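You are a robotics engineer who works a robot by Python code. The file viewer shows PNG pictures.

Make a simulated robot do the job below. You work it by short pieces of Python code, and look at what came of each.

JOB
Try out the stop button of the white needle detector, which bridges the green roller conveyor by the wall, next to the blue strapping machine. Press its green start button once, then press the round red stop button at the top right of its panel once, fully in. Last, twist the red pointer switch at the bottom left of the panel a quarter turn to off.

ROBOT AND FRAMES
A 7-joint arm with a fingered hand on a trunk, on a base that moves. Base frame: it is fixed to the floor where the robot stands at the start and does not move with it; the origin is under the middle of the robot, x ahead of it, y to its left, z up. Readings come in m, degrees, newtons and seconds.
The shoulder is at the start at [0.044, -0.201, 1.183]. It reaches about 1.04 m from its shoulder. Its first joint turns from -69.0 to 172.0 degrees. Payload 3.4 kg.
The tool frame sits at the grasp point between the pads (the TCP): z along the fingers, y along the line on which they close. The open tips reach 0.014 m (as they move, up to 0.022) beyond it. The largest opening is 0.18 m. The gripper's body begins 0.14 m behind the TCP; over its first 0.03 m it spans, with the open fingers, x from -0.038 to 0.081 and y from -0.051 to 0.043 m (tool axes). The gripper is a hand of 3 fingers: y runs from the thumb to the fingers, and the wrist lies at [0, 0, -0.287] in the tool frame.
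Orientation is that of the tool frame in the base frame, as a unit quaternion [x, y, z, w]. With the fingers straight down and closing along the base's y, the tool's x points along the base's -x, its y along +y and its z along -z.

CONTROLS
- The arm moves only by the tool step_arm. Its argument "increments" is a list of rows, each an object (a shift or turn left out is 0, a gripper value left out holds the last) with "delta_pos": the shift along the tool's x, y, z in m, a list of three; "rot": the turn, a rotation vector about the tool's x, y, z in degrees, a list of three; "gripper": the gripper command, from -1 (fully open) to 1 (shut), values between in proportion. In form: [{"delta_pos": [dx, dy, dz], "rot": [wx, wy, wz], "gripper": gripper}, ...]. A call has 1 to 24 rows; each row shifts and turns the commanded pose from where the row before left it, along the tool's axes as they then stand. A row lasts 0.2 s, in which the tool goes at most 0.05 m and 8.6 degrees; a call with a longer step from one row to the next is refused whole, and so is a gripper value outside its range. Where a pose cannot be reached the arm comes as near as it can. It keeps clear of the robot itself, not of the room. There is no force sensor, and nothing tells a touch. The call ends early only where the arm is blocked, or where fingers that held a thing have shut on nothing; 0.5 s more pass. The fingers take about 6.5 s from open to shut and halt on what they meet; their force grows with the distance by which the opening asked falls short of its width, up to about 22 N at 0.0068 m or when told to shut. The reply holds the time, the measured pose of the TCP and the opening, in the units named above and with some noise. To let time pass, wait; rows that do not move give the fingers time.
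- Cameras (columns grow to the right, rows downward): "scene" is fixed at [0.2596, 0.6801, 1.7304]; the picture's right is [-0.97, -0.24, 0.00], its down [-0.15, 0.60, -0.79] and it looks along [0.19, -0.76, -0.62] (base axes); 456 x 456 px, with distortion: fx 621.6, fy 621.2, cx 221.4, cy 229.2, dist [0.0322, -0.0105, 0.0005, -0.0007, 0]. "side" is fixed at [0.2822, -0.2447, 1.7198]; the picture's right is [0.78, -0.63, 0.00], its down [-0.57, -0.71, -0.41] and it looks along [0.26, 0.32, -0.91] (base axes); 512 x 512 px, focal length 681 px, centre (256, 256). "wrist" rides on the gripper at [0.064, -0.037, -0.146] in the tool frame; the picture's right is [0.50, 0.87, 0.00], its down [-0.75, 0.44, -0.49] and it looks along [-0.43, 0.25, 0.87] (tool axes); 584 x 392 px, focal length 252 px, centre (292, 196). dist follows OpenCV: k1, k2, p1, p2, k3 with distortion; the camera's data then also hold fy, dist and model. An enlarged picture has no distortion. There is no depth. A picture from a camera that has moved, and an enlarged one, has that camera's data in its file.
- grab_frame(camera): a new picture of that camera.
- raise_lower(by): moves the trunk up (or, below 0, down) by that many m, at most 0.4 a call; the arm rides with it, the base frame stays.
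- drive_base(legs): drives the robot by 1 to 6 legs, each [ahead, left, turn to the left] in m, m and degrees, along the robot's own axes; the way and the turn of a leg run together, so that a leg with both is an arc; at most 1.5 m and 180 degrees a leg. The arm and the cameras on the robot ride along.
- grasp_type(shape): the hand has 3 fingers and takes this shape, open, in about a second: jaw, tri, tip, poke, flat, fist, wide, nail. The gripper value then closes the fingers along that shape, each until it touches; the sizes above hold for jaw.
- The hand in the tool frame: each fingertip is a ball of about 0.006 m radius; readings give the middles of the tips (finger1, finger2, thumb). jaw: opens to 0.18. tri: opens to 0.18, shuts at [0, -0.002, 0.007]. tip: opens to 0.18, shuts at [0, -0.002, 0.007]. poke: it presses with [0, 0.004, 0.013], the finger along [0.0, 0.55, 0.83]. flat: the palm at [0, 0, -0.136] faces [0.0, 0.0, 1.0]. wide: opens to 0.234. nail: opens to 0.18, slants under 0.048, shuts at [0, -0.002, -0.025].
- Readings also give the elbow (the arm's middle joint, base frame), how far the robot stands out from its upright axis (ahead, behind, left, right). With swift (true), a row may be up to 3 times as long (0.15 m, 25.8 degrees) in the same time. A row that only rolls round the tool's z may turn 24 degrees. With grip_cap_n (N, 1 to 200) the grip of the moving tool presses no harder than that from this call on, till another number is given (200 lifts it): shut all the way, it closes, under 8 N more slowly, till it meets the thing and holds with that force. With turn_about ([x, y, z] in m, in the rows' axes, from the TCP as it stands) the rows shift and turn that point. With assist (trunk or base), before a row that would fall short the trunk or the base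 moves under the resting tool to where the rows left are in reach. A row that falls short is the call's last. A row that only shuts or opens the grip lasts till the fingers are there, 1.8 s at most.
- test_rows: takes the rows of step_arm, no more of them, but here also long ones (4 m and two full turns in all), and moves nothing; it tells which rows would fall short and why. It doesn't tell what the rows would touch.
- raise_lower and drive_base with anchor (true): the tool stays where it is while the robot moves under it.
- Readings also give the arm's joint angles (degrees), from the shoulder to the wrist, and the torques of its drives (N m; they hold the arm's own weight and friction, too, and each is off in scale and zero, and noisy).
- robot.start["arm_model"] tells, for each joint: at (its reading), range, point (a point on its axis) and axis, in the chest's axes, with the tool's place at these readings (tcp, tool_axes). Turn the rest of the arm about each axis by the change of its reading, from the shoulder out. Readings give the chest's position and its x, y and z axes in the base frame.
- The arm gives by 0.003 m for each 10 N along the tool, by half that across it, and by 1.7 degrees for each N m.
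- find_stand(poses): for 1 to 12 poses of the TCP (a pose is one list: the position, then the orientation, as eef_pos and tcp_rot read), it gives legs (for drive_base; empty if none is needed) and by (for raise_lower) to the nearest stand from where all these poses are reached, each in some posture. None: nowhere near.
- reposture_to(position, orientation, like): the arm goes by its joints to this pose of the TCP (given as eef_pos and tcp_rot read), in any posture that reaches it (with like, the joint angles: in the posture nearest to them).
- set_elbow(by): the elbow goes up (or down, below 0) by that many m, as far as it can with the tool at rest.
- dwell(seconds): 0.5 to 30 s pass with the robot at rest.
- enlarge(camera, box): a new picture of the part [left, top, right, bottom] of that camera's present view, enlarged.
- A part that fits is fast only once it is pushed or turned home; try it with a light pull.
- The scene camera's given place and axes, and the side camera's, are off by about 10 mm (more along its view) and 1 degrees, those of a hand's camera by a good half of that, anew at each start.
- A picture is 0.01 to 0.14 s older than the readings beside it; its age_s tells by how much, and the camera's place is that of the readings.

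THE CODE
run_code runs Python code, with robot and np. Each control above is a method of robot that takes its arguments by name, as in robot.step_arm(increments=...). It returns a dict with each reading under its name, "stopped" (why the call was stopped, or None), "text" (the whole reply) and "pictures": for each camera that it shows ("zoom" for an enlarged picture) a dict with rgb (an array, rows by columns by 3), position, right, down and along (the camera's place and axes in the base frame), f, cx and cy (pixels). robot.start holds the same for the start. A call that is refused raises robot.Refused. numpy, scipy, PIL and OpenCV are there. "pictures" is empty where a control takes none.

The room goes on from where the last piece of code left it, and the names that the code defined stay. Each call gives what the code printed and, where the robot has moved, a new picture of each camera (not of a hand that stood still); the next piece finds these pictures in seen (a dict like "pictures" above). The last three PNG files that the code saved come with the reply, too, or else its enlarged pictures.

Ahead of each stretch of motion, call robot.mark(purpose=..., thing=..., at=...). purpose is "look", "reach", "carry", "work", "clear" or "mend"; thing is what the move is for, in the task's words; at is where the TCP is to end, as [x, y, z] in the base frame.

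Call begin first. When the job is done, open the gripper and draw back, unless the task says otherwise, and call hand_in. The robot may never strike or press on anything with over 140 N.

Request:
begin()

```text
The code runs in /workdir/runs/start0.
time: 0.0
eef_pos: [0.4674, -0.2306, 1.2017]
tcp_rot: [0.0, 1.0, 0.001, -0.001]
opening: 0.1797
shape: jaw
fingertips: [[0.083, 0.0481, 0.0067], [-0.0831, 0.0485, 0.0075], [0.0, -0.0963, 0.0061]]
joint angles: [127.9, 50.5, -89.5, 91.1, -67.0, 115.2, 135.8]
joint torques: [18.53, -6.31, 8.32, -2.8, 0.59, 0.0, -0.16]
elbow: [0.2714, -0.4768, 1.3317]
trunk travel left (down, up): [-0.291, 0.252]
robot x, y, heading: [0.0014, 0.001, -0.1]
stands out: [0.572, 0.287, 0.269, 0.557]
chest position: [0.0285, -0.0064, 1.184]
chest axes: [[0.9965, 0.0004, -0.0833], [0.0, 1.0, 0.0047], [0.0833, -0.0047, 0.9965]]
at 0 s; pictures: scene, wrist, side
```

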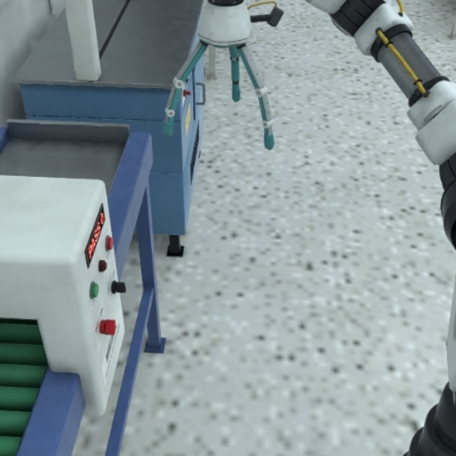

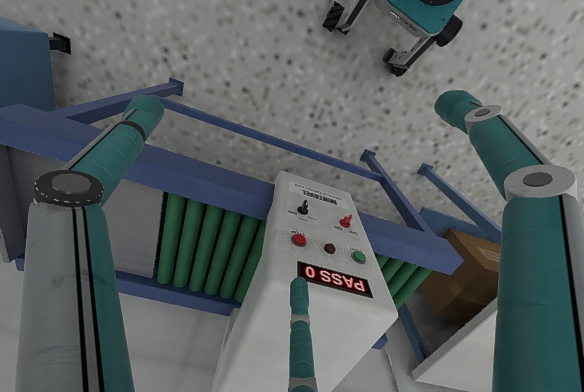

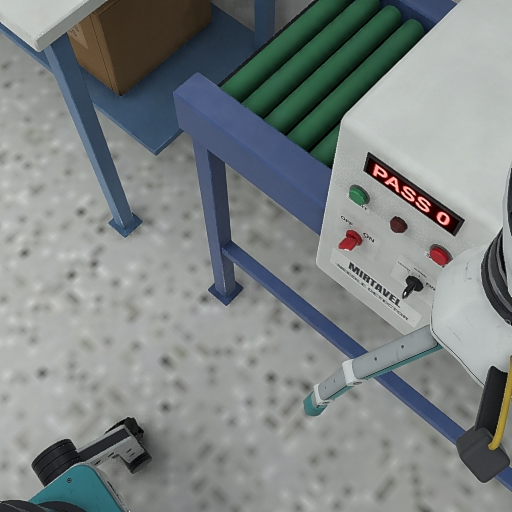

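```python
import numpy as np, cv2
from PIL import Image
print(robot.start.keys())
for k,v in robot.start['pictures'].items():
    print(k,{a:b for a,b in v.items() if a!='rgb'})
print(robot.start['arm_model'])
Z={}
for cam,box in [('side',[310,150,480,320]),('scene',[40,190,200,350]),('wrist',[260,165,400,305])]:
    r=robot.enlarge(camera=cam,box=box)
    p=r['pictures']['zoom']; Z[cam]=p
    print(cam,p['rgb'].shape,{a:b for a,b in p.items() if a!='rgb'})
    Image.fromarray(p['rgb']).save(f'z_{cam}.png')
```

```text
dict_keys(['stopped', 'text', 'time', 'eef_pos', 'tcp_rot', 'opening', 'shape', 'fingertips', 'joint angles', 'joint torques', 'elbow', 'trunk travel left (down, up)', 'robot x, y, heading', 'stands out', 'chest position', 'chest axes', 'pictures', 'arm_model'])
scene {'position': array([0.2596, 0.6801, 1.7304]), 'right': array([-0.9706, -0.2408,  0.    ]), 'down': array([-0.1486,  0.5991, -0.7868]), 'along': array([ 0.1895, -0.7636, -0.6172]), 'f': 621.6, 'cx': 221.4, 'cy': 229.2, 'fy': 621.2, 'dist': array([ 0.0322, -0.0105,  0.0005, -0.0007,  0.    ]), 'model': 'radial', 'age_s': 0.096}
wrist {'position': array([ 0.4038, -0.2692,  1.3492]), 'right': array([-0.4997,  0.8662,  0.0011]), 'down': array([0.7543, 0.4344, 0.4922]), 'along': array([ 0.4259,  0.2469, -0.8704]), 'f': 252.0, 'cx': 292.0, 'cy': 196.0, 'age_s': 0.045}
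side {'position': array([ 0.2822, -0.2447,  1.7198]), 'right': array([ 0.778 , -0.6283,  0.    ]), 'down': array([-0.5734, -0.71  , -0.4089]), 'along': array([ 0.2569,  0.3181, -0.9126]), 'f': 680.6, 'cx': 256.0, 'cy': 256.0, 'age_s': 0.098}
{'at': [127.92, 50.52, -89.49, 91.12, -67.0, 115.18, 135.83], 'range': [[-66.0, 170.0], [-23.0, 147.0], [-147.0, 147.0], [2.0, 144.0], [-164.0, 164.0], [-115.0, 115.0], [-172.0, 172.0]], 'point': [[0.0163, -0.1205, 0.0009], [0.0163, -0.1954, 0.0013], [0.074, -0.2844, 0.047], [0.228, -0.4713, 0.169], [0.3118, -0.4215, 0.2357], [0.4075, -0.2176, 0.3454], [0.4122, -0.218, 0.2906]], 'axis': [[-0.0004, -1.0, 0.0047], [0.6169, -0.0039, -0.787], [0.5001, -0.7702, 0.3958], [-0.6223, -0.0018, 0.7828], [0.5923, 0.6527, 0.4723], [-0.7142, 0.6967, -0.0671], [0.0854, -0.0084, -0.9963]], 'slides': [False, False, False, False, False, False, False], 'tcp': [0.432, -0.22, 0.0592], 'tool_axes': [[-0.9963, -0.0001, -0.0854], [0.0006, 1.0, -0.0084], [0.0854, -0.0084, -0.9963]]}
side (512, 512, 3) {'position': array([ 0.2822, -0.2447,  1.7198]), 'right': array([ 0.778 , -0.6283,  0.    ]), 'down': array([-0.5734, -0.71  , -0.4089]), 'along': array([ 0.2569,  0.3181, -0.9126]), 'f': 2049.8, 'cx': -162.6, 'cy': 319.2, 'age_s': 0.098}
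scene (456, 456, 3) {'position': array([0.2596, 0.6801, 1.7304]), 'right': array([-0.9706, -0.2408,  0.    ]), 'down': array([-0.1486,  0.5991, -0.7868]), 'along': array([ 0.1895, -0.7636, -0.6172]), 'f': 1772.7, 'cx': 516.1, 'cy': 111.7, 'age_s': 0.096}
wrist (392, 584, 3) {'position': array([ 0.4038, -0.2692,  1.3492]), 'right': array([-0.4997,  0.8662,  0.0011]), 'down': array([0.7543, 0.4344, 0.4922]), 'along': array([ 0.4259,  0.2469, -0.8704]), 'f': 705.6, 'cx': 185.6, 'cy': 86.8, 'age_s': 0.045}
at 0 s; pictures: z_side.png, z_scene.png, z_wrist.png
```

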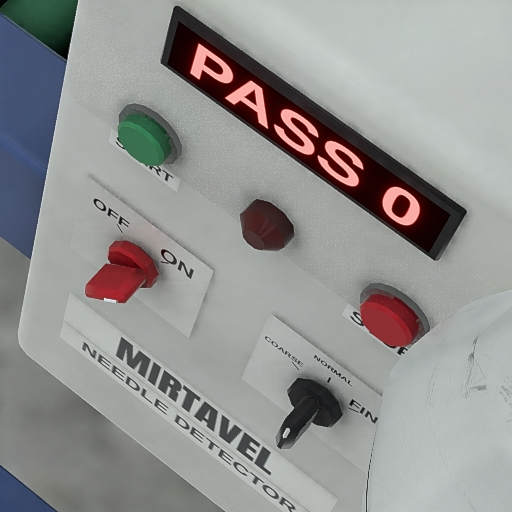

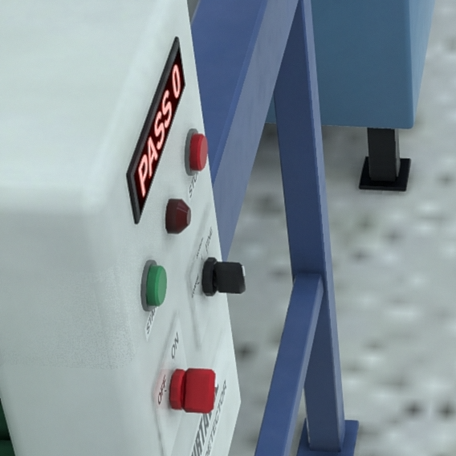

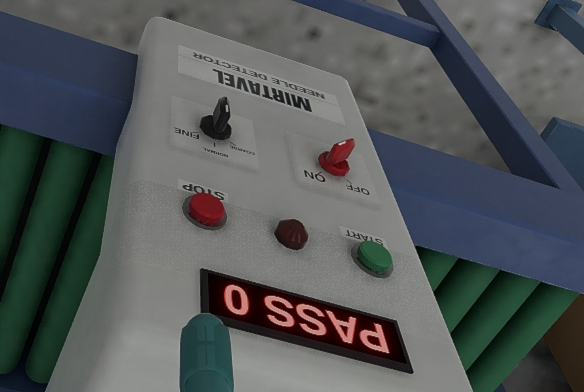

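```python
def ray(p,uv):
    d=p['along']+p['right']*(uv[0]-p['cx'])/p['f']+p['down']*(uv[1]-p['cy'])/p.get('fy',p['f'])
    return np.array(p['position']),d/np.linalg.norm(d)
def tri(obs):
    A=np.zeros((3,3));b=np.zeros(3)
    rs=[ray(p,uv) for p,uv in obs]
    for o,d in rs:
        M=np.eye(3)-np.outer(d,d);A+=M;b+=M@o
    x=np.linalg.solve(A,b)
    return x,[float(np.linalg.norm(np.cross(x-o,d))) for o,d in rs]
def proj(p,x):
    v=np.array(x)-p['position'];z=v@p['along']
    return np.array([p['cx']+p['f']*(v@p['right'])/z,p['cy']+p.get('fy',p['f'])*(v@p['down'])/z])
np.set_printoptions(precision=4,suppress=True)
pts={'green':[(142,143),(157,285),(375,256)],'red':[(387,322),(200,152),(207,208)],'lamp':[(260,231),(187,216),(292,231)],
'dTL':[(176,6),(127,174),(413,372)],'dTR':[(466,210),(177,37),(202,323)],'dBL':[(161,62),(137,224),(396,320)],'dBR':[(436,261),(185,85),(200,268)],
'redmark':[(110,300),(215,388),(351,142)],'blackmark':[(286,434),(243,270),(224,105)]}
for k,v in pts.items():
    obs=list(zip([Z['side'],Z['scene'],Z['wrist']],v))
    print(k,*tri(obs), tri(obs[:2])[0],tri(obs[1:])[0])
Z2={}
for cam,box in [('side',[310,195,396,281]),('scene',[70,270,146,346]),('wrist',[310,190,390,244])]:
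    r=robot.enlarge(camera=cam,box=box)
    p=r['pictures']['zoom']; Z2[cam]=p
    Image.fromarray(p['rgb']).save(f'z_{cam}.png')
```

```text
green [ 0.6326 -0.0036  1.0026] [0.008273738051281154, 0.014741882324574263, 0.011069095948137446] [ 0.64   -0.008   0.9986] [0.6338 0.0014 1.0058]
red [ 0.6526 -0.121   1.0044] [0.00875122689855942, 0.01541099514928104, 0.011551002149762532] [ 0.6597 -0.1265  1.0014] [ 0.6538 -0.1159  1.0078]
lamp [ 0.6402 -0.0633  1.0041] [0.006950018637492505, 0.012792413865831442, 0.009981763223665771] [ 0.6466 -0.0675  1.0012] [ 0.6411 -0.059   1.0069]
dTL [0.6375 0.0014 1.0894] [0.00695829220810135, 0.01453978509738078, 0.01171913312395644] [ 0.6446 -0.0026  1.0877] [0.6384 0.0063 1.092 ]
dTR [ 0.6593 -0.1225  1.0917] [0.008442305995598278, 0.014582294718124469, 0.011142672245094798] [ 0.6657 -0.128   1.0901] [ 0.6607 -0.1173  1.0946]
dBL [0.6368 0.0008 1.0526] [0.007269077212132231, 0.014514973271943619, 0.011562815044845335] [ 0.6441 -0.0033  1.0501] [0.6377 0.0057 1.0554]
dBR [ 0.6581 -0.1236  1.0541] [0.008258507501849031, 0.015492660545003438, 0.011615826253640814] [ 0.6648 -0.1288  1.0526] [ 0.6596 -0.1188  1.057 ]
redmark [ 0.6122 -0.0186  0.9072] [0.010199516091865262, 0.014836368855967653, 0.014424928875159221] [ 0.6225 -0.0254  0.898 ] [ 0.6116 -0.0116  0.9119]
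blackmark [ 0.6296 -0.1168  0.9111] [0.0079356802723007, 0.016513349979815146, 0.01206083729923277] [ 0.6371 -0.1213  0.9078] [ 0.631  -0.1125  0.9146]
at 0 s; pictures: z_side.png, z_scene.png, z_wrist.png
```

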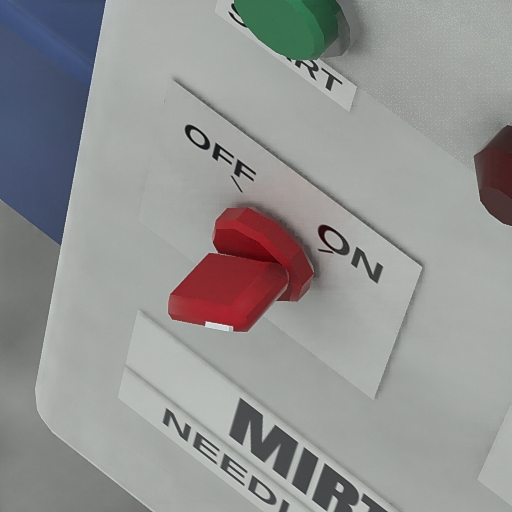

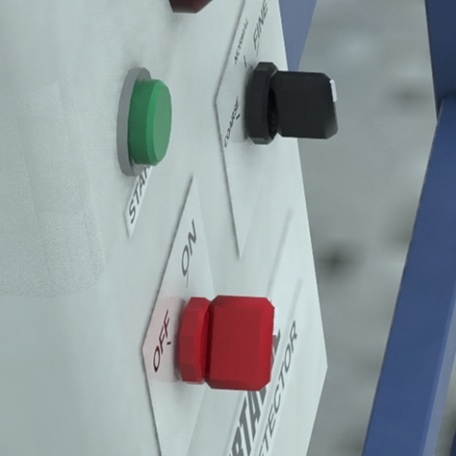

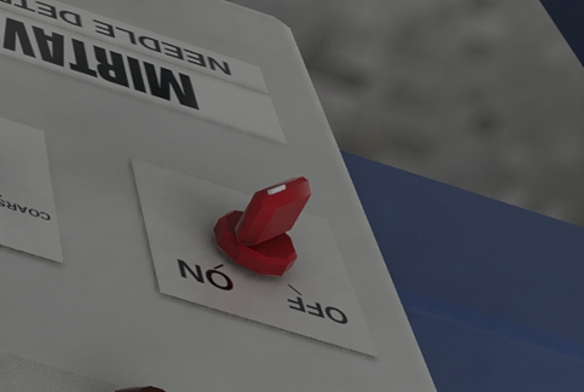

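```python
from scipy.spatial.transform import Rotation as Rot
S0=robot.start
def pose(r): return np.array(r['eef_pos']),Rot.from_quat(r['tcp_rot']).as_matrix()
p0,R0=pose(S0)
tips0=[p0+R0@np.array(t) for t in S0['fingertips']]
print(tips0)
Z3={}
for cam,box in [('side',[280,340,380,440]),('scene',[150,30,290,170])]:
    p=robot.enlarge(camera=cam,box=box)['pictures']['zoom']; Z3[cam]=p
    im=p['rgb'].copy()
    for t in tips0:
        uv=proj(p,t); rad=0.006*p['f']/((t-p['position'])@p['along']); print(cam,uv,rad)
        cv2.circle(im,tuple(int(round(a)) for a in uv),int(rad),(255,0,0),1)
    Image.fromarray(im).resize((im.shape[1]*2,im.shape[0]*2),Image.LANCZOS).save(f'z_{cam}.png')
p=robot.grab_frame(camera='wrist')['pictures']['wrist']; im=p['rgb'].copy()
for t in tips0:
    uv=proj(p,t); rad=0.006*p['f']/((t-p['position'])@p['along']); print('wrist',uv,rad)
    cv2.circle(im,tuple(int(round(a)) for a in uv),int(rad),(255,0,0),1)
Image.fromarray(im).resize((im.shape[1]*2,im.shape[0]*2),Image.LANCZOS).save('z_wrist.png')
```

```text
[array([ 0.3844, -0.1825,  1.1953]), array([ 0.5505, -0.1821,  1.1941]), array([ 0.4674, -0.3269,  1.1954])]
side [145.4691 311.7856] 39.844113586864026
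side [ 915.2165 -328.0266] 36.772515995641
side [1241.0963  730.924 ] 41.815912328490384
scene [405.5188 419.7107] 12.002305272978116
scene [ 87.394  381.0109] 11.636113643323798
scene [304.8972 268.9253] 10.675015307581953
wrist [436.9741 105.6621] 10.27670597774889
wrist [294.2904 279.0534] 6.905559186803195
wrist [151.2907 105.3142] 10.306752035608744
at 0 s; pictures: z_side.png, z_scene.png, z_wrist.png
```

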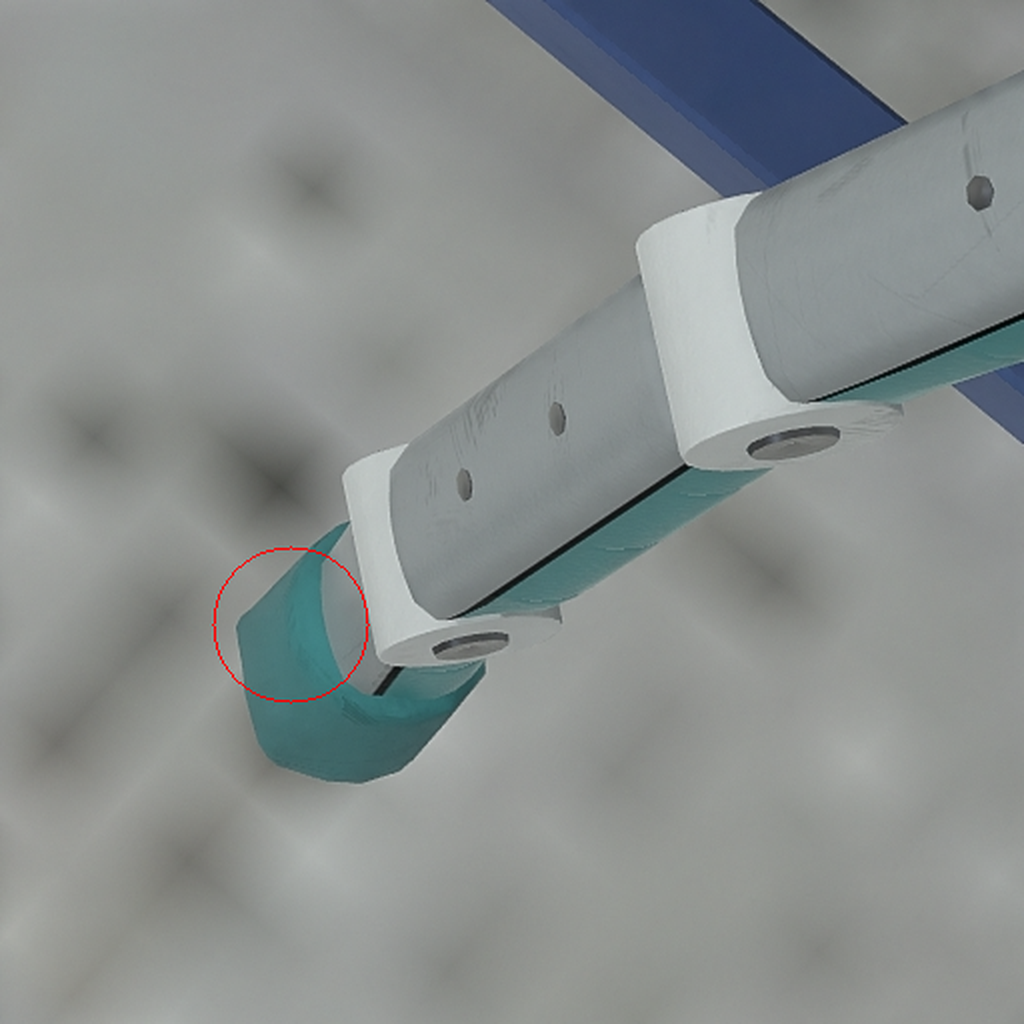

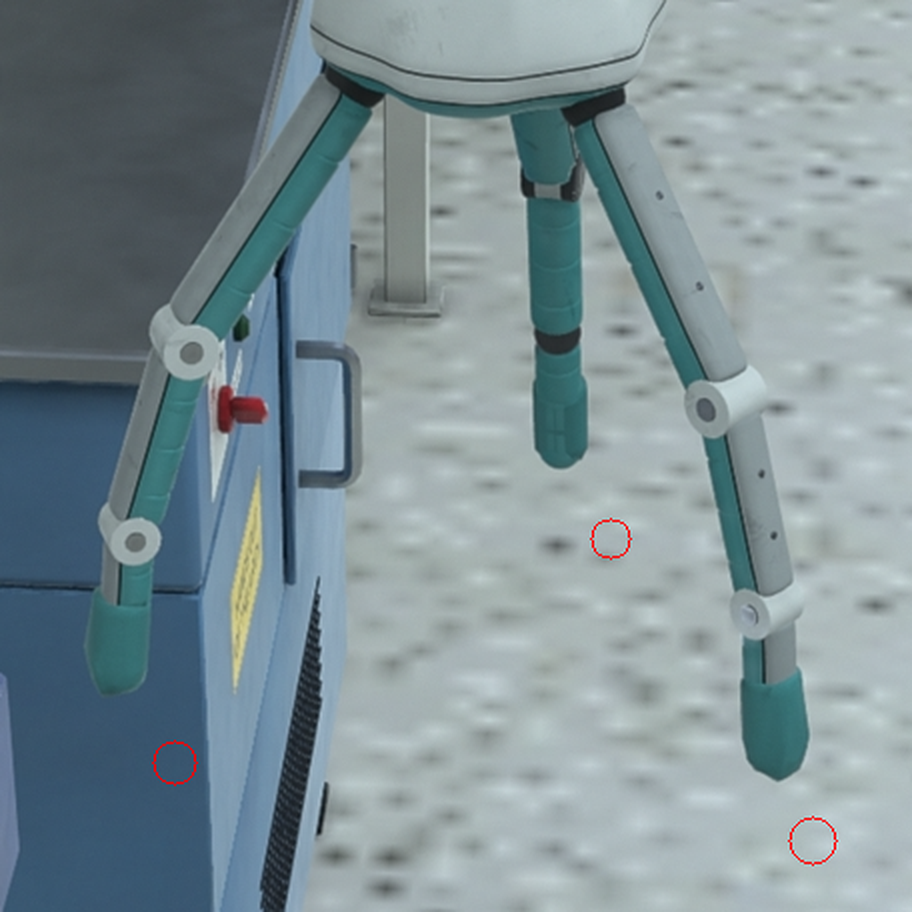

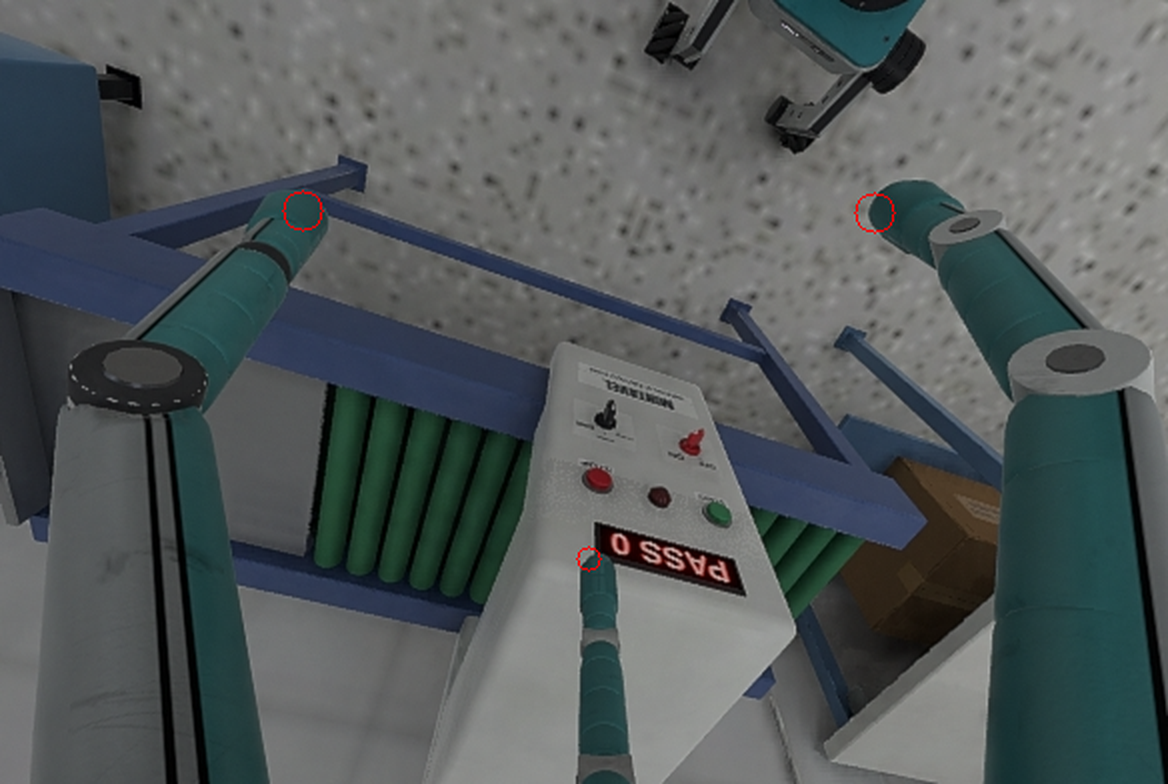

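```python
from scipy.optimize import least_squares
OBS=[]  # (cam, pic, name or xyz, uv, sigma px)
for k,v in pts.items():
    for cam,uv in zip(['side','scene','wrist'],v):
        if k=='redmark' and cam=='scene': uv=(213,382)
        if k=='redmark' and cam=='wrist': uv=(346,143)
        OBS.append((cam,Z[cam],k,uv,4 if k in('lamp','redmark') else 2))
for t,uv in zip(tips0,[(389,377.5),(58,336),(281,223.5)]): OBS.append(('scene',Z3['scene'],t,uv,2.5))
OBS.append(('side',Z3['side'],tips0[0],(167,350),12))
W0=p
for t,uv in zip(tips0,[(445,105.5),(298.5,283.5),(150,105)]): OBS.append(('wrist',W0,t,uv,3))
CAMS=['side','scene','wrist']
def corr(p,c):
    Rm=np.array([p['right'],p['down'],p['along']]).T
    q=dict(p); q['position']=p['position']+Rm@c[:3]
    R2=Rm@Rot.from_rotvec(c[3:]).as_matrix()
    q['right'],q['down'],q['along']=R2.T
    return q
def bundle(verbose=True):
    global C,P
    names=sorted({o[2] for o in OBS if isinstance(o[2],str)})
    x0=np.concatenate([np.zeros(18)]+[tri([(o[1],o[3]) for o in OBS if isinstance(o[2],str) and o[2]==n])[0] for n in names])
    sig=np.array([.01,.01,.015,.017,.017,.017]*2+[.005,.005,.007,.01,.01,.01])
    def f(x):
        res=[x[:18]/sig]
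        for cam,p,n,uv,s in OBS:
            i=CAMS.index(cam)
            X=x[18+3*names.index(n):][:3] if isinstance(n,str) else n
            res.append((proj(corr(p,x[6*i:6*i+6]),X)-uv)/s)
        return np.concatenate(res)
    s=least_squares(f,x0,loss='soft_l1',x_scale=0.01)
    cov=np.linalg.inv(s.jac.T@s.jac); sd=np.sqrt(np.diag(cov))
    C={c:s.x[6*i:6*i+6] for i,c in enumerate(CAMS)}
    P={n:s.x[18+3*i:21+3*i] for i,n in enumerate(names)}
    if verbose:
        print(C)
        for i,n in enumerate(names): print(n,P[n],sd[18+3*i:21+3*i])
        r=s.fun[18:].reshape(-1,2)
        for o,e in zip(OBS,r):
            if np.abs(e).max()>1.5: print('res',o[0],o[2],e)
bundle()
h=(P['dTR']+P['dBR']+P['red']-P['dTL']-P['dBL']-P['green']); print(h/3,np.degrees(np.arctan2(h[0],-h[1])))
print(P['dTR']+P['dTL']-P['dBR']-P['dBL'])
```

```text
{'side': array([ 0.0003, -0.0012,  0.013 ,  0.0018, -0.0081, -0.0072]), 'scene': array([ 0.0002,  0.0037,  0.0225, -0.0146,  0.0122, -0.0024]), 'wrist': array([-0.0016, -0.0017,  0.0052,  0.0001, -0.0036,  0.0051])}
blackmark [ 0.6252 -0.1117  0.8987] [0.0034 0.003  0.0057]
dBL [0.6318 0.0046 1.0424] [0.0029 0.0031 0.0036]
dBR [ 0.6531 -0.1193  1.0427] [0.0029 0.0023 0.0035]
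dTL [0.6325 0.0051 1.0793] [0.0028 0.003  0.0032]
dTR [ 0.6542 -0.1185  1.0807] [0.0029 0.0022 0.0032]
green [0.6275 0.0003 0.9919] [0.0031 0.0033 0.0043]
lamp [ 0.6357 -0.0587  0.993 ] [0.0036 0.0031 0.0049]
red [ 0.6478 -0.1167  0.9924] [0.0031 0.0025 0.0042]
redmark [ 0.6094 -0.0169  0.8964] [0.0037 0.0038 0.0063]
res scene [ 0.3844 -0.1825  1.1953] [-1.5229 -0.0453]
[ 0.0211 -0.1215  0.0007] 9.847113075113311
[0.0018 0.0012 0.0749]
at 0 s; pictures: none, as the robot has not moved
```

```python
from scipy.spatial.transform import Slerp
yaw=np.radians(9.85)
N=np.array([np.cos(yaw),np.sin(yaw),0]); L=np.array([-np.sin(yaw),np.cos(yaw),0]); U=np.array([0,0,1.])
def Rp(roll=0,pitch=0,yw=0):
    R=np.array([-U,L,N]).T
    return Rot.from_rotvec(U*np.radians(yw)).as_matrix()@Rot.from_rotvec(L*np.radians(pitch)).as_matrix()@R@Rot.from_euler('z',roll,degrees=True).as_matrix()
def torows(p,R,poses,grip=None):
    rows=[]
    for i,(q,Q) in enumerate(poses):
        row={'delta_pos':(R.T@(q-p)).tolist(),'rot':Rot.from_matrix(R.T@Q).as_rotvec(degrees=True).tolist()}
        if grip is not None: row['gripper']=float(grip[i] if hasattr(grip,'__len__') else grip)
        rows.append(row); p,R=q,Q
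    return rows
def seg(p,R,q,Q,n,via=None,ease=True):
    sl=Slerp([0,1],Rot.from_matrix([R,Q])); out=[]
    for i in range(1,n+1):
        t=i/n
        if ease: t=0.5*t+0.5*(3*t*t-2*t**3)
        t=min(t,1.)
        x=p+(q-p)*t if via is None else (1-t)**2*p+2*t*(1-t)*via+t*t*q
        out.append((x,sl(t).as_matrix()))
    return out
G=P['green'];Rd=P['red'];SW=np.array([0.615,-0.011,0.892])
for roll in (0,45):
    poses=[(G-0.08*N,Rp(roll)),(G-0.005*N,Rp(roll)),(Rd-0.05*N,Rp(roll)),(Rd-0.005*N,Rp(roll)),(SW-0.07*N,Rp(45)),(SW,Rp(45)),(SW,Rp(-45)),(SW-0.1*N,Rp(-45))]
    r=robot.test_rows(increments=torows(p0,R0,poses)); print(r['text'])
```

```text
would fall short: row 1, 2, 3, 4, 5, 6, 7, 8 (row 1: joint 4, 7 at its end (1 is at the shoulder); short by 0.108 m and 32.0 degrees; another posture of the arm reaches the last pose; with assist the robot looks for a place from which the rows are in reach)
fingertips at the last pose, as now bent (base frame): [[0.526, -0.052, 0.802], [0.506, 0.064, 0.919], [0.533, -0.094, 0.963]]
would fall short: row 1, 2, 3, 4 (row 1: joint 4, 7 at its end (1 is at the shoulder); short by 0.113 m and 35.0 degrees; another posture of the arm reaches the last pose; with assist the robot looks for a place from which the rows are in reach)
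fingertips at the last pose, as now bent (base frame): [[0.526, -0.051, 0.802], [0.506, 0.064, 0.919], [0.533, -0.094, 0.963]]
at 0 s; pictures: scene, wrist, side
```

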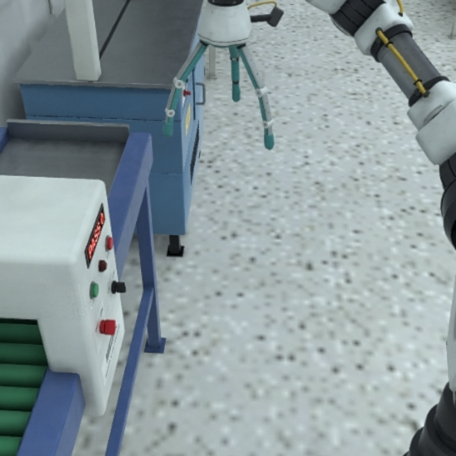

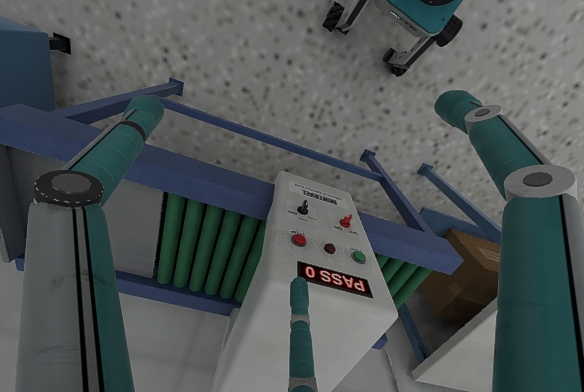

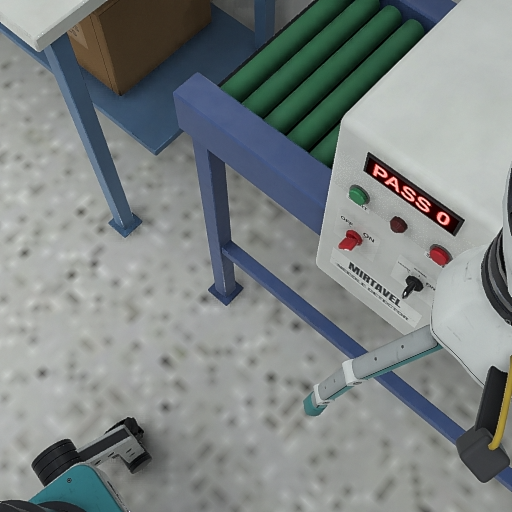

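```python
AM=S0['arm_model']
qa=np.array(AM['at']);rng=np.array(AM['range']);PT=np.array(AM['point']);AX=np.array(AM['axis'])
def fk(q,r=S0):
    Rm=np.eye(3);t=np.zeros(3);js=[]
    for i in range(7):
        js.append(Rm@PT[i]+t)
        Ri=Rot.from_rotvec(AX[i]/np.linalg.norm(AX[i])*np.radians(q[i]-qa[i])).as_matrix()
        t=t+Rm@(PT[i]-Ri@PT[i]);Rm=Rm@Ri
    Cc=np.array(r['chest axes']).T;c=np.array(r['chest position'])
    return c+Cc@(Rm@np.array(AM['tcp'])+t),Cc@Rm@np.array(AM['tool_axes']).T,[c+Cc@j for j in js]
print(fk(qa))
def ik(p,R,q0,r=S0,w=2e-4):
    def f(q):
        a,B,js=fk(q,r)
        return np.concatenate([a-p,0.3*Rot.from_matrix(R.T@B).as_rotvec(),w*np.radians(q-q0)*10,w*3*(q-rng.mean(1))/(rng[:,1]-rng[:,0])*4])
    s=least_squares(f,np.clip(q0,rng[:,0]+.1,rng[:,1]-.1),bounds=(rng[:,0],rng[:,1]))
    return s.x,np.linalg.norm(s.fun[:6])
for roll,pitch,yw in [(0,0,0),(-90,0,0),(-135,0,10),(-90,20,10),(0,25,15),(45,25,15),(90,33,0)]:
    q=qa.copy();worst=0
    for x,Q in seg(p0,R0,G-0.05*N,Rp(roll,pitch,yw),14):
        q,e=ik(x,Q,q);worst=max(worst,e)
    print(roll,pitch,yw,q.round(),round(worst,4),fk(q)[2][3],fk(q)[2][5])
```

```text
(array([ 0.4639, -0.2265,  1.206 ]), array([[-0.9999, -0.0001,  0.0021],
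       [-0.0001,  1.    , -0.0037],
       [-0.0021, -0.0037, -1.    ]]), [array([ 0.0448, -0.1269,  1.183 ]), array([ 0.0449, -0.2018,  1.183 ]), array([ 0.1062, -0.291 ,  1.2233]), array([ 0.2698, -0.4784,  1.3312]), array([ 0.3588, -0.4289,  1.3909]), array([ 0.4633, -0.2255,  1.4932]), array([ 0.4635, -0.2256,  1.4382])])
0 0 0 [  88.   41.  -83.  140. -164.   88.  172.] 0.1013 [ 0.3535 -0.4317  1.152 ] [ 0.3145 -0.0739  1.1213]
-90 0 0 [ 123.  -11. -146.  133. -164.  108.  160.] 0.0 [ 0.3865 -0.1098  1.3374] [ 0.2952 -0.0573  0.992 ]
-135 0 10 [ 128.  -15. -147.  136. -164.  103.  119.] 0.036 [ 0.3656 -0.0884  1.3655] [ 0.291  -0.0652  1.0129]
-90 20 10 [  94.   45.  -95.  139. -164.   74.   88.] 0.0021 [ 0.3403 -0.4503  1.1785] [ 0.3251 -0.0997  1.0928]
0 25 15 [  71.   49.  -67.  136. -153.   68.  152.] 0.0 [ 0.3002 -0.4742  1.0846] [ 0.342  -0.1176  1.1134]
45 25 15 [  42.   38.  -36.  136. -153.   75.  172.] 0.0001 [ 0.255  -0.4263  0.9495] [ 0.3421 -0.1177  1.1134]
90 33 0 [ 134.   20. -147.  141.   20.  -66.  139.] 0.1673 [ 0.3454 -0.3174  1.3961] [ 0.3409 -0.0495  1.1484]
at 0 s; pictures: none, as the robot has not moved
```

```python
def seqposes(Rb,Ra,Rz):
    return [(G-0.05*N,Rb),(G-0.005*N,Rb),(G-0.04*N,Rb),(Rd-0.04*N,Rb),(Rd-0.005*N,Rb),(Rd-0.06*N,Rb),(SW-0.05*N,Ra),(SW,Ra),(SW,Rz),(SW-0.08*N,Rz)]
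for roll,pitch,yw,sr in [(0,25,15,45),(0,20,0,45),(0,10,15,45),(0,0,20,45),(30,20,15,45),(-45,20,10,45),(-45,20,10,-135),(-90,25,15,-135),(-90,0,20,-135),(-135,20,20,-135),(-135,0,20,-135)]:
    r=robot.test_rows(increments=torows(p0,R0,seqposes(Rp(roll,pitch,yw),Rp(sr),Rp(sr-90)))); print(roll,pitch,yw,sr,r['text'].split('\n')[0])
ps=[list(map(float,np.r_[x,Rot.from_matrix(Q).as_quat()])) for x,Q in seqposes(Rp(0),Rp(45),Rp(-45))]
print(robot.find_stand(poses=ps)['text'])
print(r.keys())
```

```text
0 25 15 45 every row is in reach
0 20 0 45 would fall short: row 1, 2, 3, 7 (row 1: joint 5, 7 at its end (1 is at the shoulder); short by 0.007 m and 2.0 degrees; another posture of the arm reaches the last pose; with assist the robot looks for a place from which the rows are in reach)
0 10 15 45 would fall short: row 1 (row 1: joint 4, 5 at its end (1 is at the shoulder); short by 0.03 m and 8.0 degrees; another posture of the arm reaches the last pose; with assist the robot looks for a place from which the rows are in reach)
0 0 20 45 every row is in reach
30 20 15 45 every row is in reach
-45 20 10 45 every row is in reach
-45 20 10 -135 would fall short: row 7, 8, 9, 10 (row 7: the arm would meet the robot's body; short by 0.07 m and 42.0 degrees; another posture of the arm reaches the last pose; with assist the robot looks for a place from which the rows are in reach)
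-90 25 15 -135 every row is in reach
-90 0 20 -135 would fall short: row 1, 2, 3, 4, 5, 6, 7, 8, 9, 10 (row 1: joint 4 at its end (1 is at the shoulder); short by 0.103 m and 45.0 degrees; another posture of the arm reaches the last pose; with assist the robot looks for a place from which the rows are in reach)
-135 20 20 -135 every row is in reach
-135 0 20 -135 would fall short: row 1, 2, 3, 4, 5, 6, 7, 8, 9, 10 (row 1: joint 3, 4, 5 at its end (1 is at the shoulder); short by 0.049 m and 26.0 degrees; another posture of the arm reaches the last pose; with assist the robot looks for a place from which the rows are in reach)
legs: []
by: 0.0
dict_keys(['stopped', 'text', 'would fall short', 'fingertips at the last pose, as now bent (base frame)', 'pictures'])
at 0 s; pictures: scene, wrist, side
```

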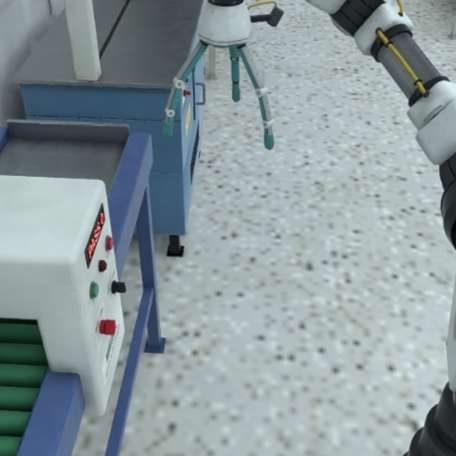

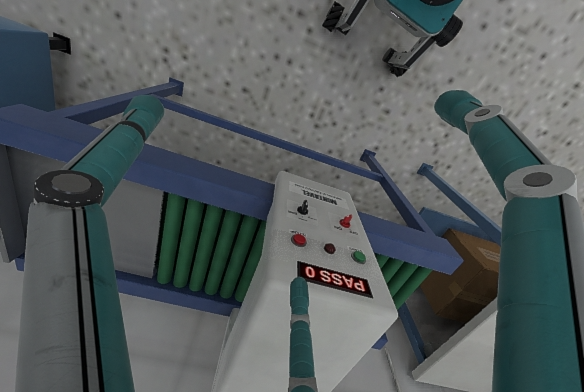

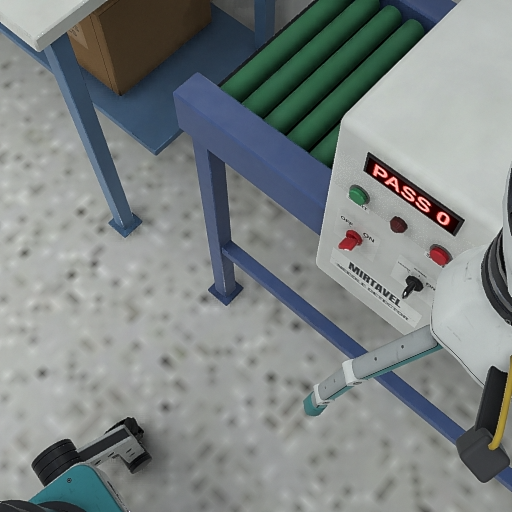

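```python
robot.mark(purpose='reach',thing='green start button',at=(G-0.06*N).tolist())
r=robot.grasp_type(shape='poke'); print(r['text']); cur=r
p1,R1=pose(r)
for roll,pitch,yw,sr in [(45,25,5,45),(45,25,0,45),(60,30,5,45),(45,25,10,45),(60,25,10,45),(30,25,5,45),(20,25,10,45),(75,30,10,45)]:
    t=robot.test_rows(increments=torows(p1,R1,seqposes(Rp(roll,pitch,yw),Rp(sr),Rp(sr-90)))); print(roll,pitch,yw,sr,np.degrees(np.arccos(N@Rp(roll,pitch,yw)@[0,.55,.835])).round(),t['text'].split('\n')[0])
p=robot.enlarge(camera='scene',box=[150,20,290,160])['pictures']['zoom'];Zp=p
im=p['rgb'].copy()
for t in r['fingertips']:
    t=p1+R1@t;q=corr(p,C['scene']);uv=proj(q,t); rad=0.006*p['f']/((t-p['position'])@p['along'])
    cv2.circle(im,tuple(int(round(a)) for a in uv),int(rad),(255,0,0),1)
Image.fromarray(im).resize((912,912),Image.LANCZOS).save('z_scene.png')
```

```text
time: 1.6
eef_pos: [0.4672, -0.2303, 1.2016]
tcp_rot: [0.0, 1.0, 0.001, -0.001]
opening: 0.0001
shape: poke
fingertips: [[0.0126, 0.007, -0.0404], [-0.0118, 0.0065, -0.0408], [-0.0001, 0.0056, 0.0068]]
joint angles: [127.9, 50.5, -89.5, 91.1, -66.9, 115.2, 135.9]
joint torques: [18.47, -6.22, 7.82, -2.73, 0.57, 0.04, -0.12]
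elbow: [0.2696, -0.4781, 1.332]
trunk travel left (down, up): [-0.291, 0.252]
robot x, y, heading: [0.0014, 0.001, -0.1]
stands out: [0.572, 0.287, 0.269, 0.557]
chest position: [0.0285, -0.0064, 1.184]
chest axes: [[0.9965, 0.0004, -0.0833], [0.0, 1.0, 0.0047], [0.0833, -0.0047, 0.9965]]
45 25 5 45 28.0 would fall short: row 1, 3 (row 1: joint 5, 7 at its end (1 is at the shoulder); short by 0.007 m and 2.0 degrees; another posture of the arm reaches the last pose; with assist the robot looks for a place from which the rows are in reach)
45 25 0 45 23.0 would fall short: row 1, 2, 3, 4, 7, 8, 9, 10 (row 1: joint 7 at its end (1 is at the shoulder); short by 0.162 m and 36.0 degrees; another posture of the arm reaches the last pose; with assist the robot looks for a place from which the rows are in reach)
60 30 5 45 21.0 would fall short: row 1, 2, 3, 4, 5, 6, 7, 8, 9, 10 (row 1: joint 3, 7 at its end (1 is at the shoulder); short by 0.142 m and 33.0 degrees; another posture of the arm reaches the last pose; with assist the robot looks for a place from which the rows are in reach)
45 25 10 45 33.0 every row is in reach
60 25 10 45 26.0 would fall short: row 1 (row 1: joint 7 at its end (1 is at the shoulder); short by 0.153 m and 35.0 degrees; another posture of the arm reaches the last pose; with assist the robot looks for a place from which the rows are in reach)
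30 25 5 45 34.0 every row is in reach
20 25 10 45 43.0 every row is in reach
75 30 10 45 18.0 would fall short: row 1, 2, 3, 4, 5, 6, 7, 8, 9, 10 (row 1: joint 3, 7 at its end (1 is at the shoulder); short by 0.14 m and 35.0 degrees; another posture of the arm reaches the last pose; with assist the robot looks for a place from which the rows are in reach)
at 2 s; pictures: scene, wrist, side, z_scene.png
```

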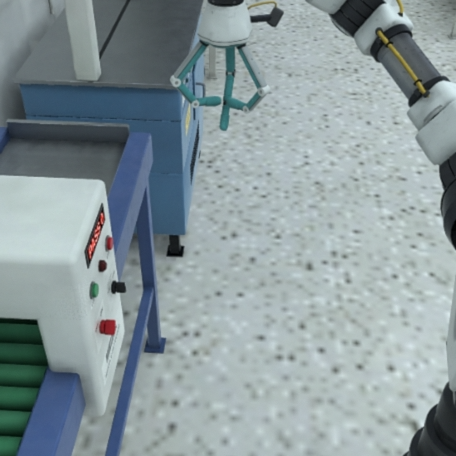

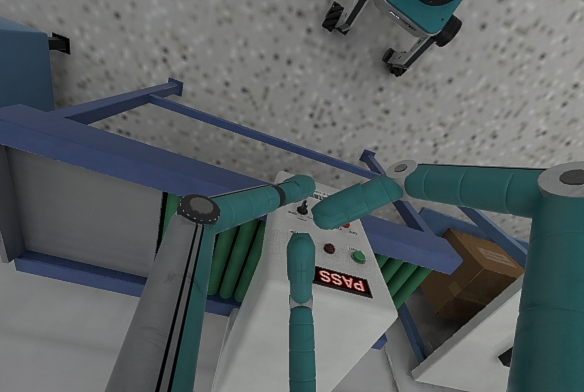

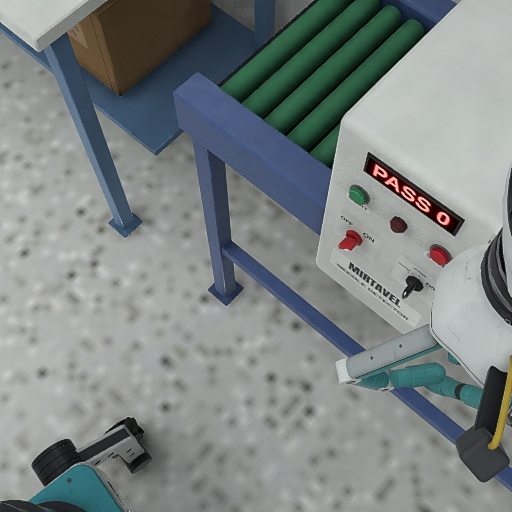

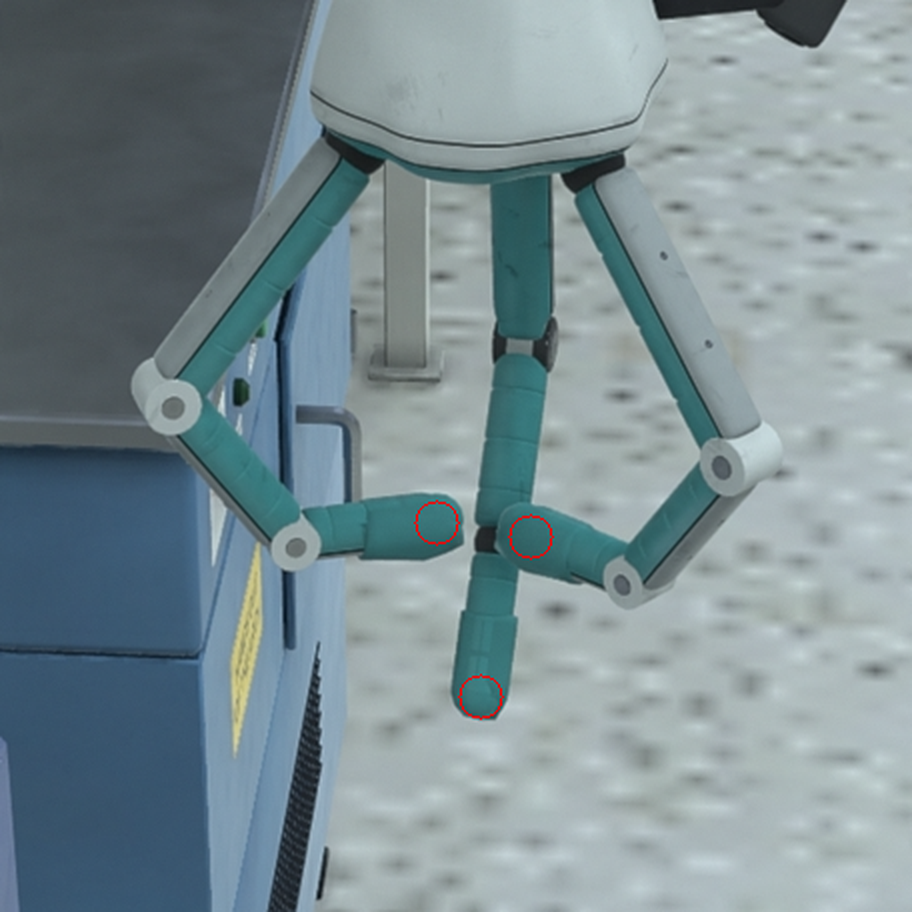

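```python
for t,uv in zip(r['fingertips'],[(262,266),(219,261),(240,348)]): OBS.append(('scene',Zp,p1+R1@t,uv,2.5))
TIP=np.array([0,0.0056,0.0068])
for roll,pitch,yw in [(30,25,10),(20,25,10),(30,28,8),(10,22,10)]:
    q=qa.copy();a,A=p1,R1
    print('---',roll,pitch,yw)
    for x,Q in seqposes(Rp(roll,pitch,yw),Rp(45),Rp(-45)):
        worst=0
        for y,Y in seg(a,A,x,Q,10):
            q,e=ik(y,Y,q);worst=max(worst,e)
        a,A=x,Q
        print(q.round(),round(worst,4),fk(q)[2][3])
    Rb=Rp(roll,pitch,yw)
    rows=torows(p1,R1,seg(p1,R1,G-0.045*N-Rb@TIP,Rb,14)+seqposes(Rb,Rp(45),Rp(-45))[1:])
    print(robot.test_rows(increments=rows)['text'].split('\n')[0], max(np.linalg.norm(x['rot']) for x in rows[:14]))
```

```text
--- 30 25 10
[  54.   41.  -49.  137. -158.   80.  172.] 0.0001 [ 0.2907 -0.4361  0.9993]
[  46.   33.  -39.  129. -159.   77.  159.] 0.0 [ 0.284  -0.3972  0.9512]
[  40.   32.  -34.  136. -160.   82.  157.] 0.0 [ 0.2616 -0.3927  0.9267]
[  30.   49.  -19.  132. -144.   66.  150.] 0.0 [ 0.1859 -0.4838  0.9601]
[  33.   44.  -20.  127. -144.   65.  145.] 0.0 [ 0.2074 -0.4615  0.948 ]
[  26.   48.  -14.  136. -144.   67.  148.] 0.0 [ 0.1691 -0.4823  0.9486]
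[ -16.   -8.   -8.  122. -157.   14.  102.] 0.0001 [-0.0616 -0.1438  0.8164]
[ -11.  -19.   -4.  111. -133.   15.   69.] 0.0 [-0.0197 -0.0743  0.8243]
[  -9.  -11.   -6.  115. -156.   15.    9.] 0.0 [-0.0124 -0.1259  0.8087]
[ -22.  -11.   -8.  122. -137.   10.  -11.] 0.0 [-0.0968 -0.1254  0.8319]
every row is in reach 5.847199468040567
--- 20 25 10
[  66.   45.  -62.  137. -157.   78.  172.] 0.0 [ 0.3102 -0.4517  1.0557]
[  51.   37.  -45.  129. -158.   76.  155.] 0.0 [ 0.295  -0.4128  0.978 ]
[  43.   34.  -37.  136. -160.   81.  150.] 0.0 [ 0.2688 -0.4032  0.9415]
[  32.   51.  -21.  132. -144.   65.  142.] 0.0 [ 0.1881 -0.4915  0.9718]
[  34.   45.  -21.  126. -144.   65.  137.] 0.0 [ 0.2088 -0.4671  0.9554]
[  27.   49.  -15.  136. -144.   67.  140.] 0.0 [ 0.1705 -0.4875  0.9557]
[ -16.   -8.   -8.  122. -156.   14.  102.] 0.0 [-0.0618 -0.1431  0.8165]
[ -11.  -19.   -3.  111. -133.   15.   69.] 0.0 [-0.0198 -0.0738  0.8244]
[  -9.  -11.   -6.  115. -156.   15.    9.] 0.0 [-0.0125 -0.1257  0.8088]
[ -22.  -11.   -8.  122. -137.   10.  -11.] 0.0 [-0.0968 -0.1254  0.832 ]
every row is in reach 5.786017326680826
--- 30 28 8
[  56.   38.  -49.  136. -156.   85.  172.] 0.0001 [ 0.3043 -0.422   1.0006]
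[  51.   33.  -42.  128. -157.   82.  162.] 0.0 [ 0.3029 -0.3924  0.9681]
[  46.   33.  -39.  135. -159.   87.  162.] 0.0 [ 0.2864 -0.3929  0.9501]
[  37.   50.  -24.  132. -144.   70.  155.] 0.0 [ 0.2073 -0.488   0.981 ]
[  39.   45.  -25.  126. -144.   70.  150.] 0.0 [ 0.227  -0.4668  0.9692]
[  33.   50.  -20.  136. -143.   72.  154.] 0.0 [ 0.1925 -0.4889  0.9712]
[ -16.   -8.   -8.  122. -156.   14.  101.] 0.0001 [-0.0619 -0.1425  0.8166]
[ -11.  -19.   -3.  111. -133.   15.   69.] 0.0 [-0.0198 -0.0735  0.8246]
[  -9.  -11.   -6.  115. -156.   15.    9.] 0.0 [-0.0125 -0.1256  0.8088]
[ -22.  -11.   -8.  122. -137.   10.  -11.] 0.0 [-0.0968 -0.1253  0.832 ]
every row is in reach 5.612743908101588
--- 10 22 10
[  74.   46.  -73.  138. -161.   75.  171.] 0.0 [ 0.3176 -0.4594  1.0917]
[  52.   39.  -48.  130. -161.   73.  148.] 0.0 [ 0.2906 -0.4229  0.9835]
[  40.   35.  -37.  137. -163.   78.  140.] 0.0 [ 0.2549 -0.4054  0.9309]
[  28.   50.  -18.  133. -147.   61.  131.] 0.0 [ 0.1735 -0.4881  0.9581]
[  30.   44.  -18.  127. -146.   62.  125.] 0.0 [ 0.1938 -0.4597  0.9373]
[  21.   46.  -11.  136. -146.   64.  127.] 0.0 [ 0.1524 -0.4765  0.9339]
[ -16.   -8.   -8.  121. -156.   14.  101.] 0.0 [-0.062  -0.1419  0.8168]
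[ -11.  -19.   -3.  111. -133.   15.   69.] 0.0 [-0.0198 -0.0732  0.8247]
[  -9.  -11.   -6.  115. -156.   15.    9.] 0.0 [-0.0125 -0.1255  0.8088]
[ -22.  -11.   -8.  122. -137.   10.  -11.] 0.0 [-0.0968 -0.1253  0.832 ]
every row is in reach 6.109373068416946
at 2 s; pictures: scene, wrist, side
```

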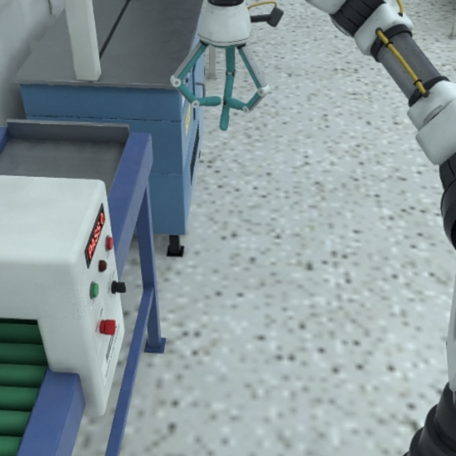

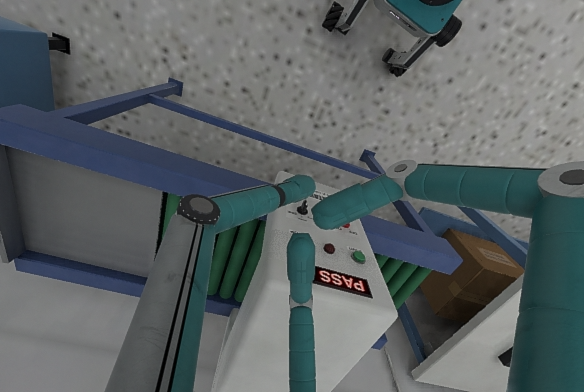

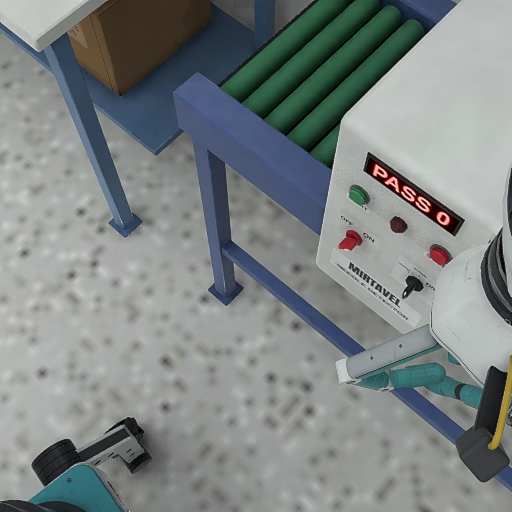

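```python
Rb=Rp(25,25,10)
cp,cR=p1,R1
def go(poses,grip=None,**kw):
    global cp,cR,cur
    rows=torows(cp,cR,poses,grip)
    t=robot.test_rows(increments=rows)
    if t['would fall short']:
        print(t['text']); raise RuntimeError('short')
    cur=robot.step_arm(increments=rows,**kw); cp,cR=poses[-1]
    a,A=pose(cur)
    print(cur['text']); print('stopped',cur['stopped'],'err',a-cp,Rot.from_matrix(cR.T@A).as_rotvec(degrees=True))
    return cur
tgt=G-0.04*N-Rb@TIP
robot.mark(purpose='reach',thing='green start button',at=tgt.tolist())
go(seg(cp,cR,tgt,Rb,14))
def tipsw(r):
    a,A=pose(r);return [a+A@np.array(t) for t in r['fingertips']]
def zoom(cam,X,half,name=None,marks=True,extra=[]):
    base=robot.grab_frame(camera=cam)['pictures'][cam]
    u,v=proj(corr(base,C[cam]),X); H,W=base['rgb'].shape[:2]
    hx=half*W/H
    u=np.clip(u,hx,W-hx);v=np.clip(v,half,H-half)
    p=robot.enlarge(camera=cam,box=[int(u-hx),int(v-half),int(u+hx),int(v+half)])['pictures']['zoom']
    im=np.array(Image.fromarray(p['rgb']).resize((p['rgb'].shape[1]*2,p['rgb'].shape[0]*2),Image.LANCZOS))
    q=corr(p,C[cam])
    if marks:
        for t in tipsw(cur):
            uv=proj(q,t)*2; rad=2*0.006*p['f']/((t-q['position'])@q['along'])
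            cv2.circle(im,tuple(int(round(a)) for a in uv),int(rad),(255,255,0),1)
        for t in list(P.values())+list(extra):
            if (t-q['position'])@q['along']>0.02:
                uv=proj(q,t)*2; cv2.drawMarker(im,tuple(int(round(a)) for a in uv),(0,0,255),cv2.MARKER_CROSS,9,1)
    Image.fromarray(im).save(name or f'z_{cam}.png')
    return p
A1={'side':zoom('side',P['lamp'],85),'scene':zoom('scene',G,70),'wrist':zoom('wrist',G,196)}
r1=cur
```

```text
Traceback (most recent call last):
  File "code10", line 16, in <module>
    go(seg(cp,cR,tgt,Rb,14))
    ~~^^^^^^^^^^^^^^^^^^^^^^
  File "code10", line 8, in go
    if t['would fall short']:
       ~^^^^^^^^^^^^^^^^^^^^
KeyError: 'would fall short'
at 2 s; pictures: scene, wrist, side
```

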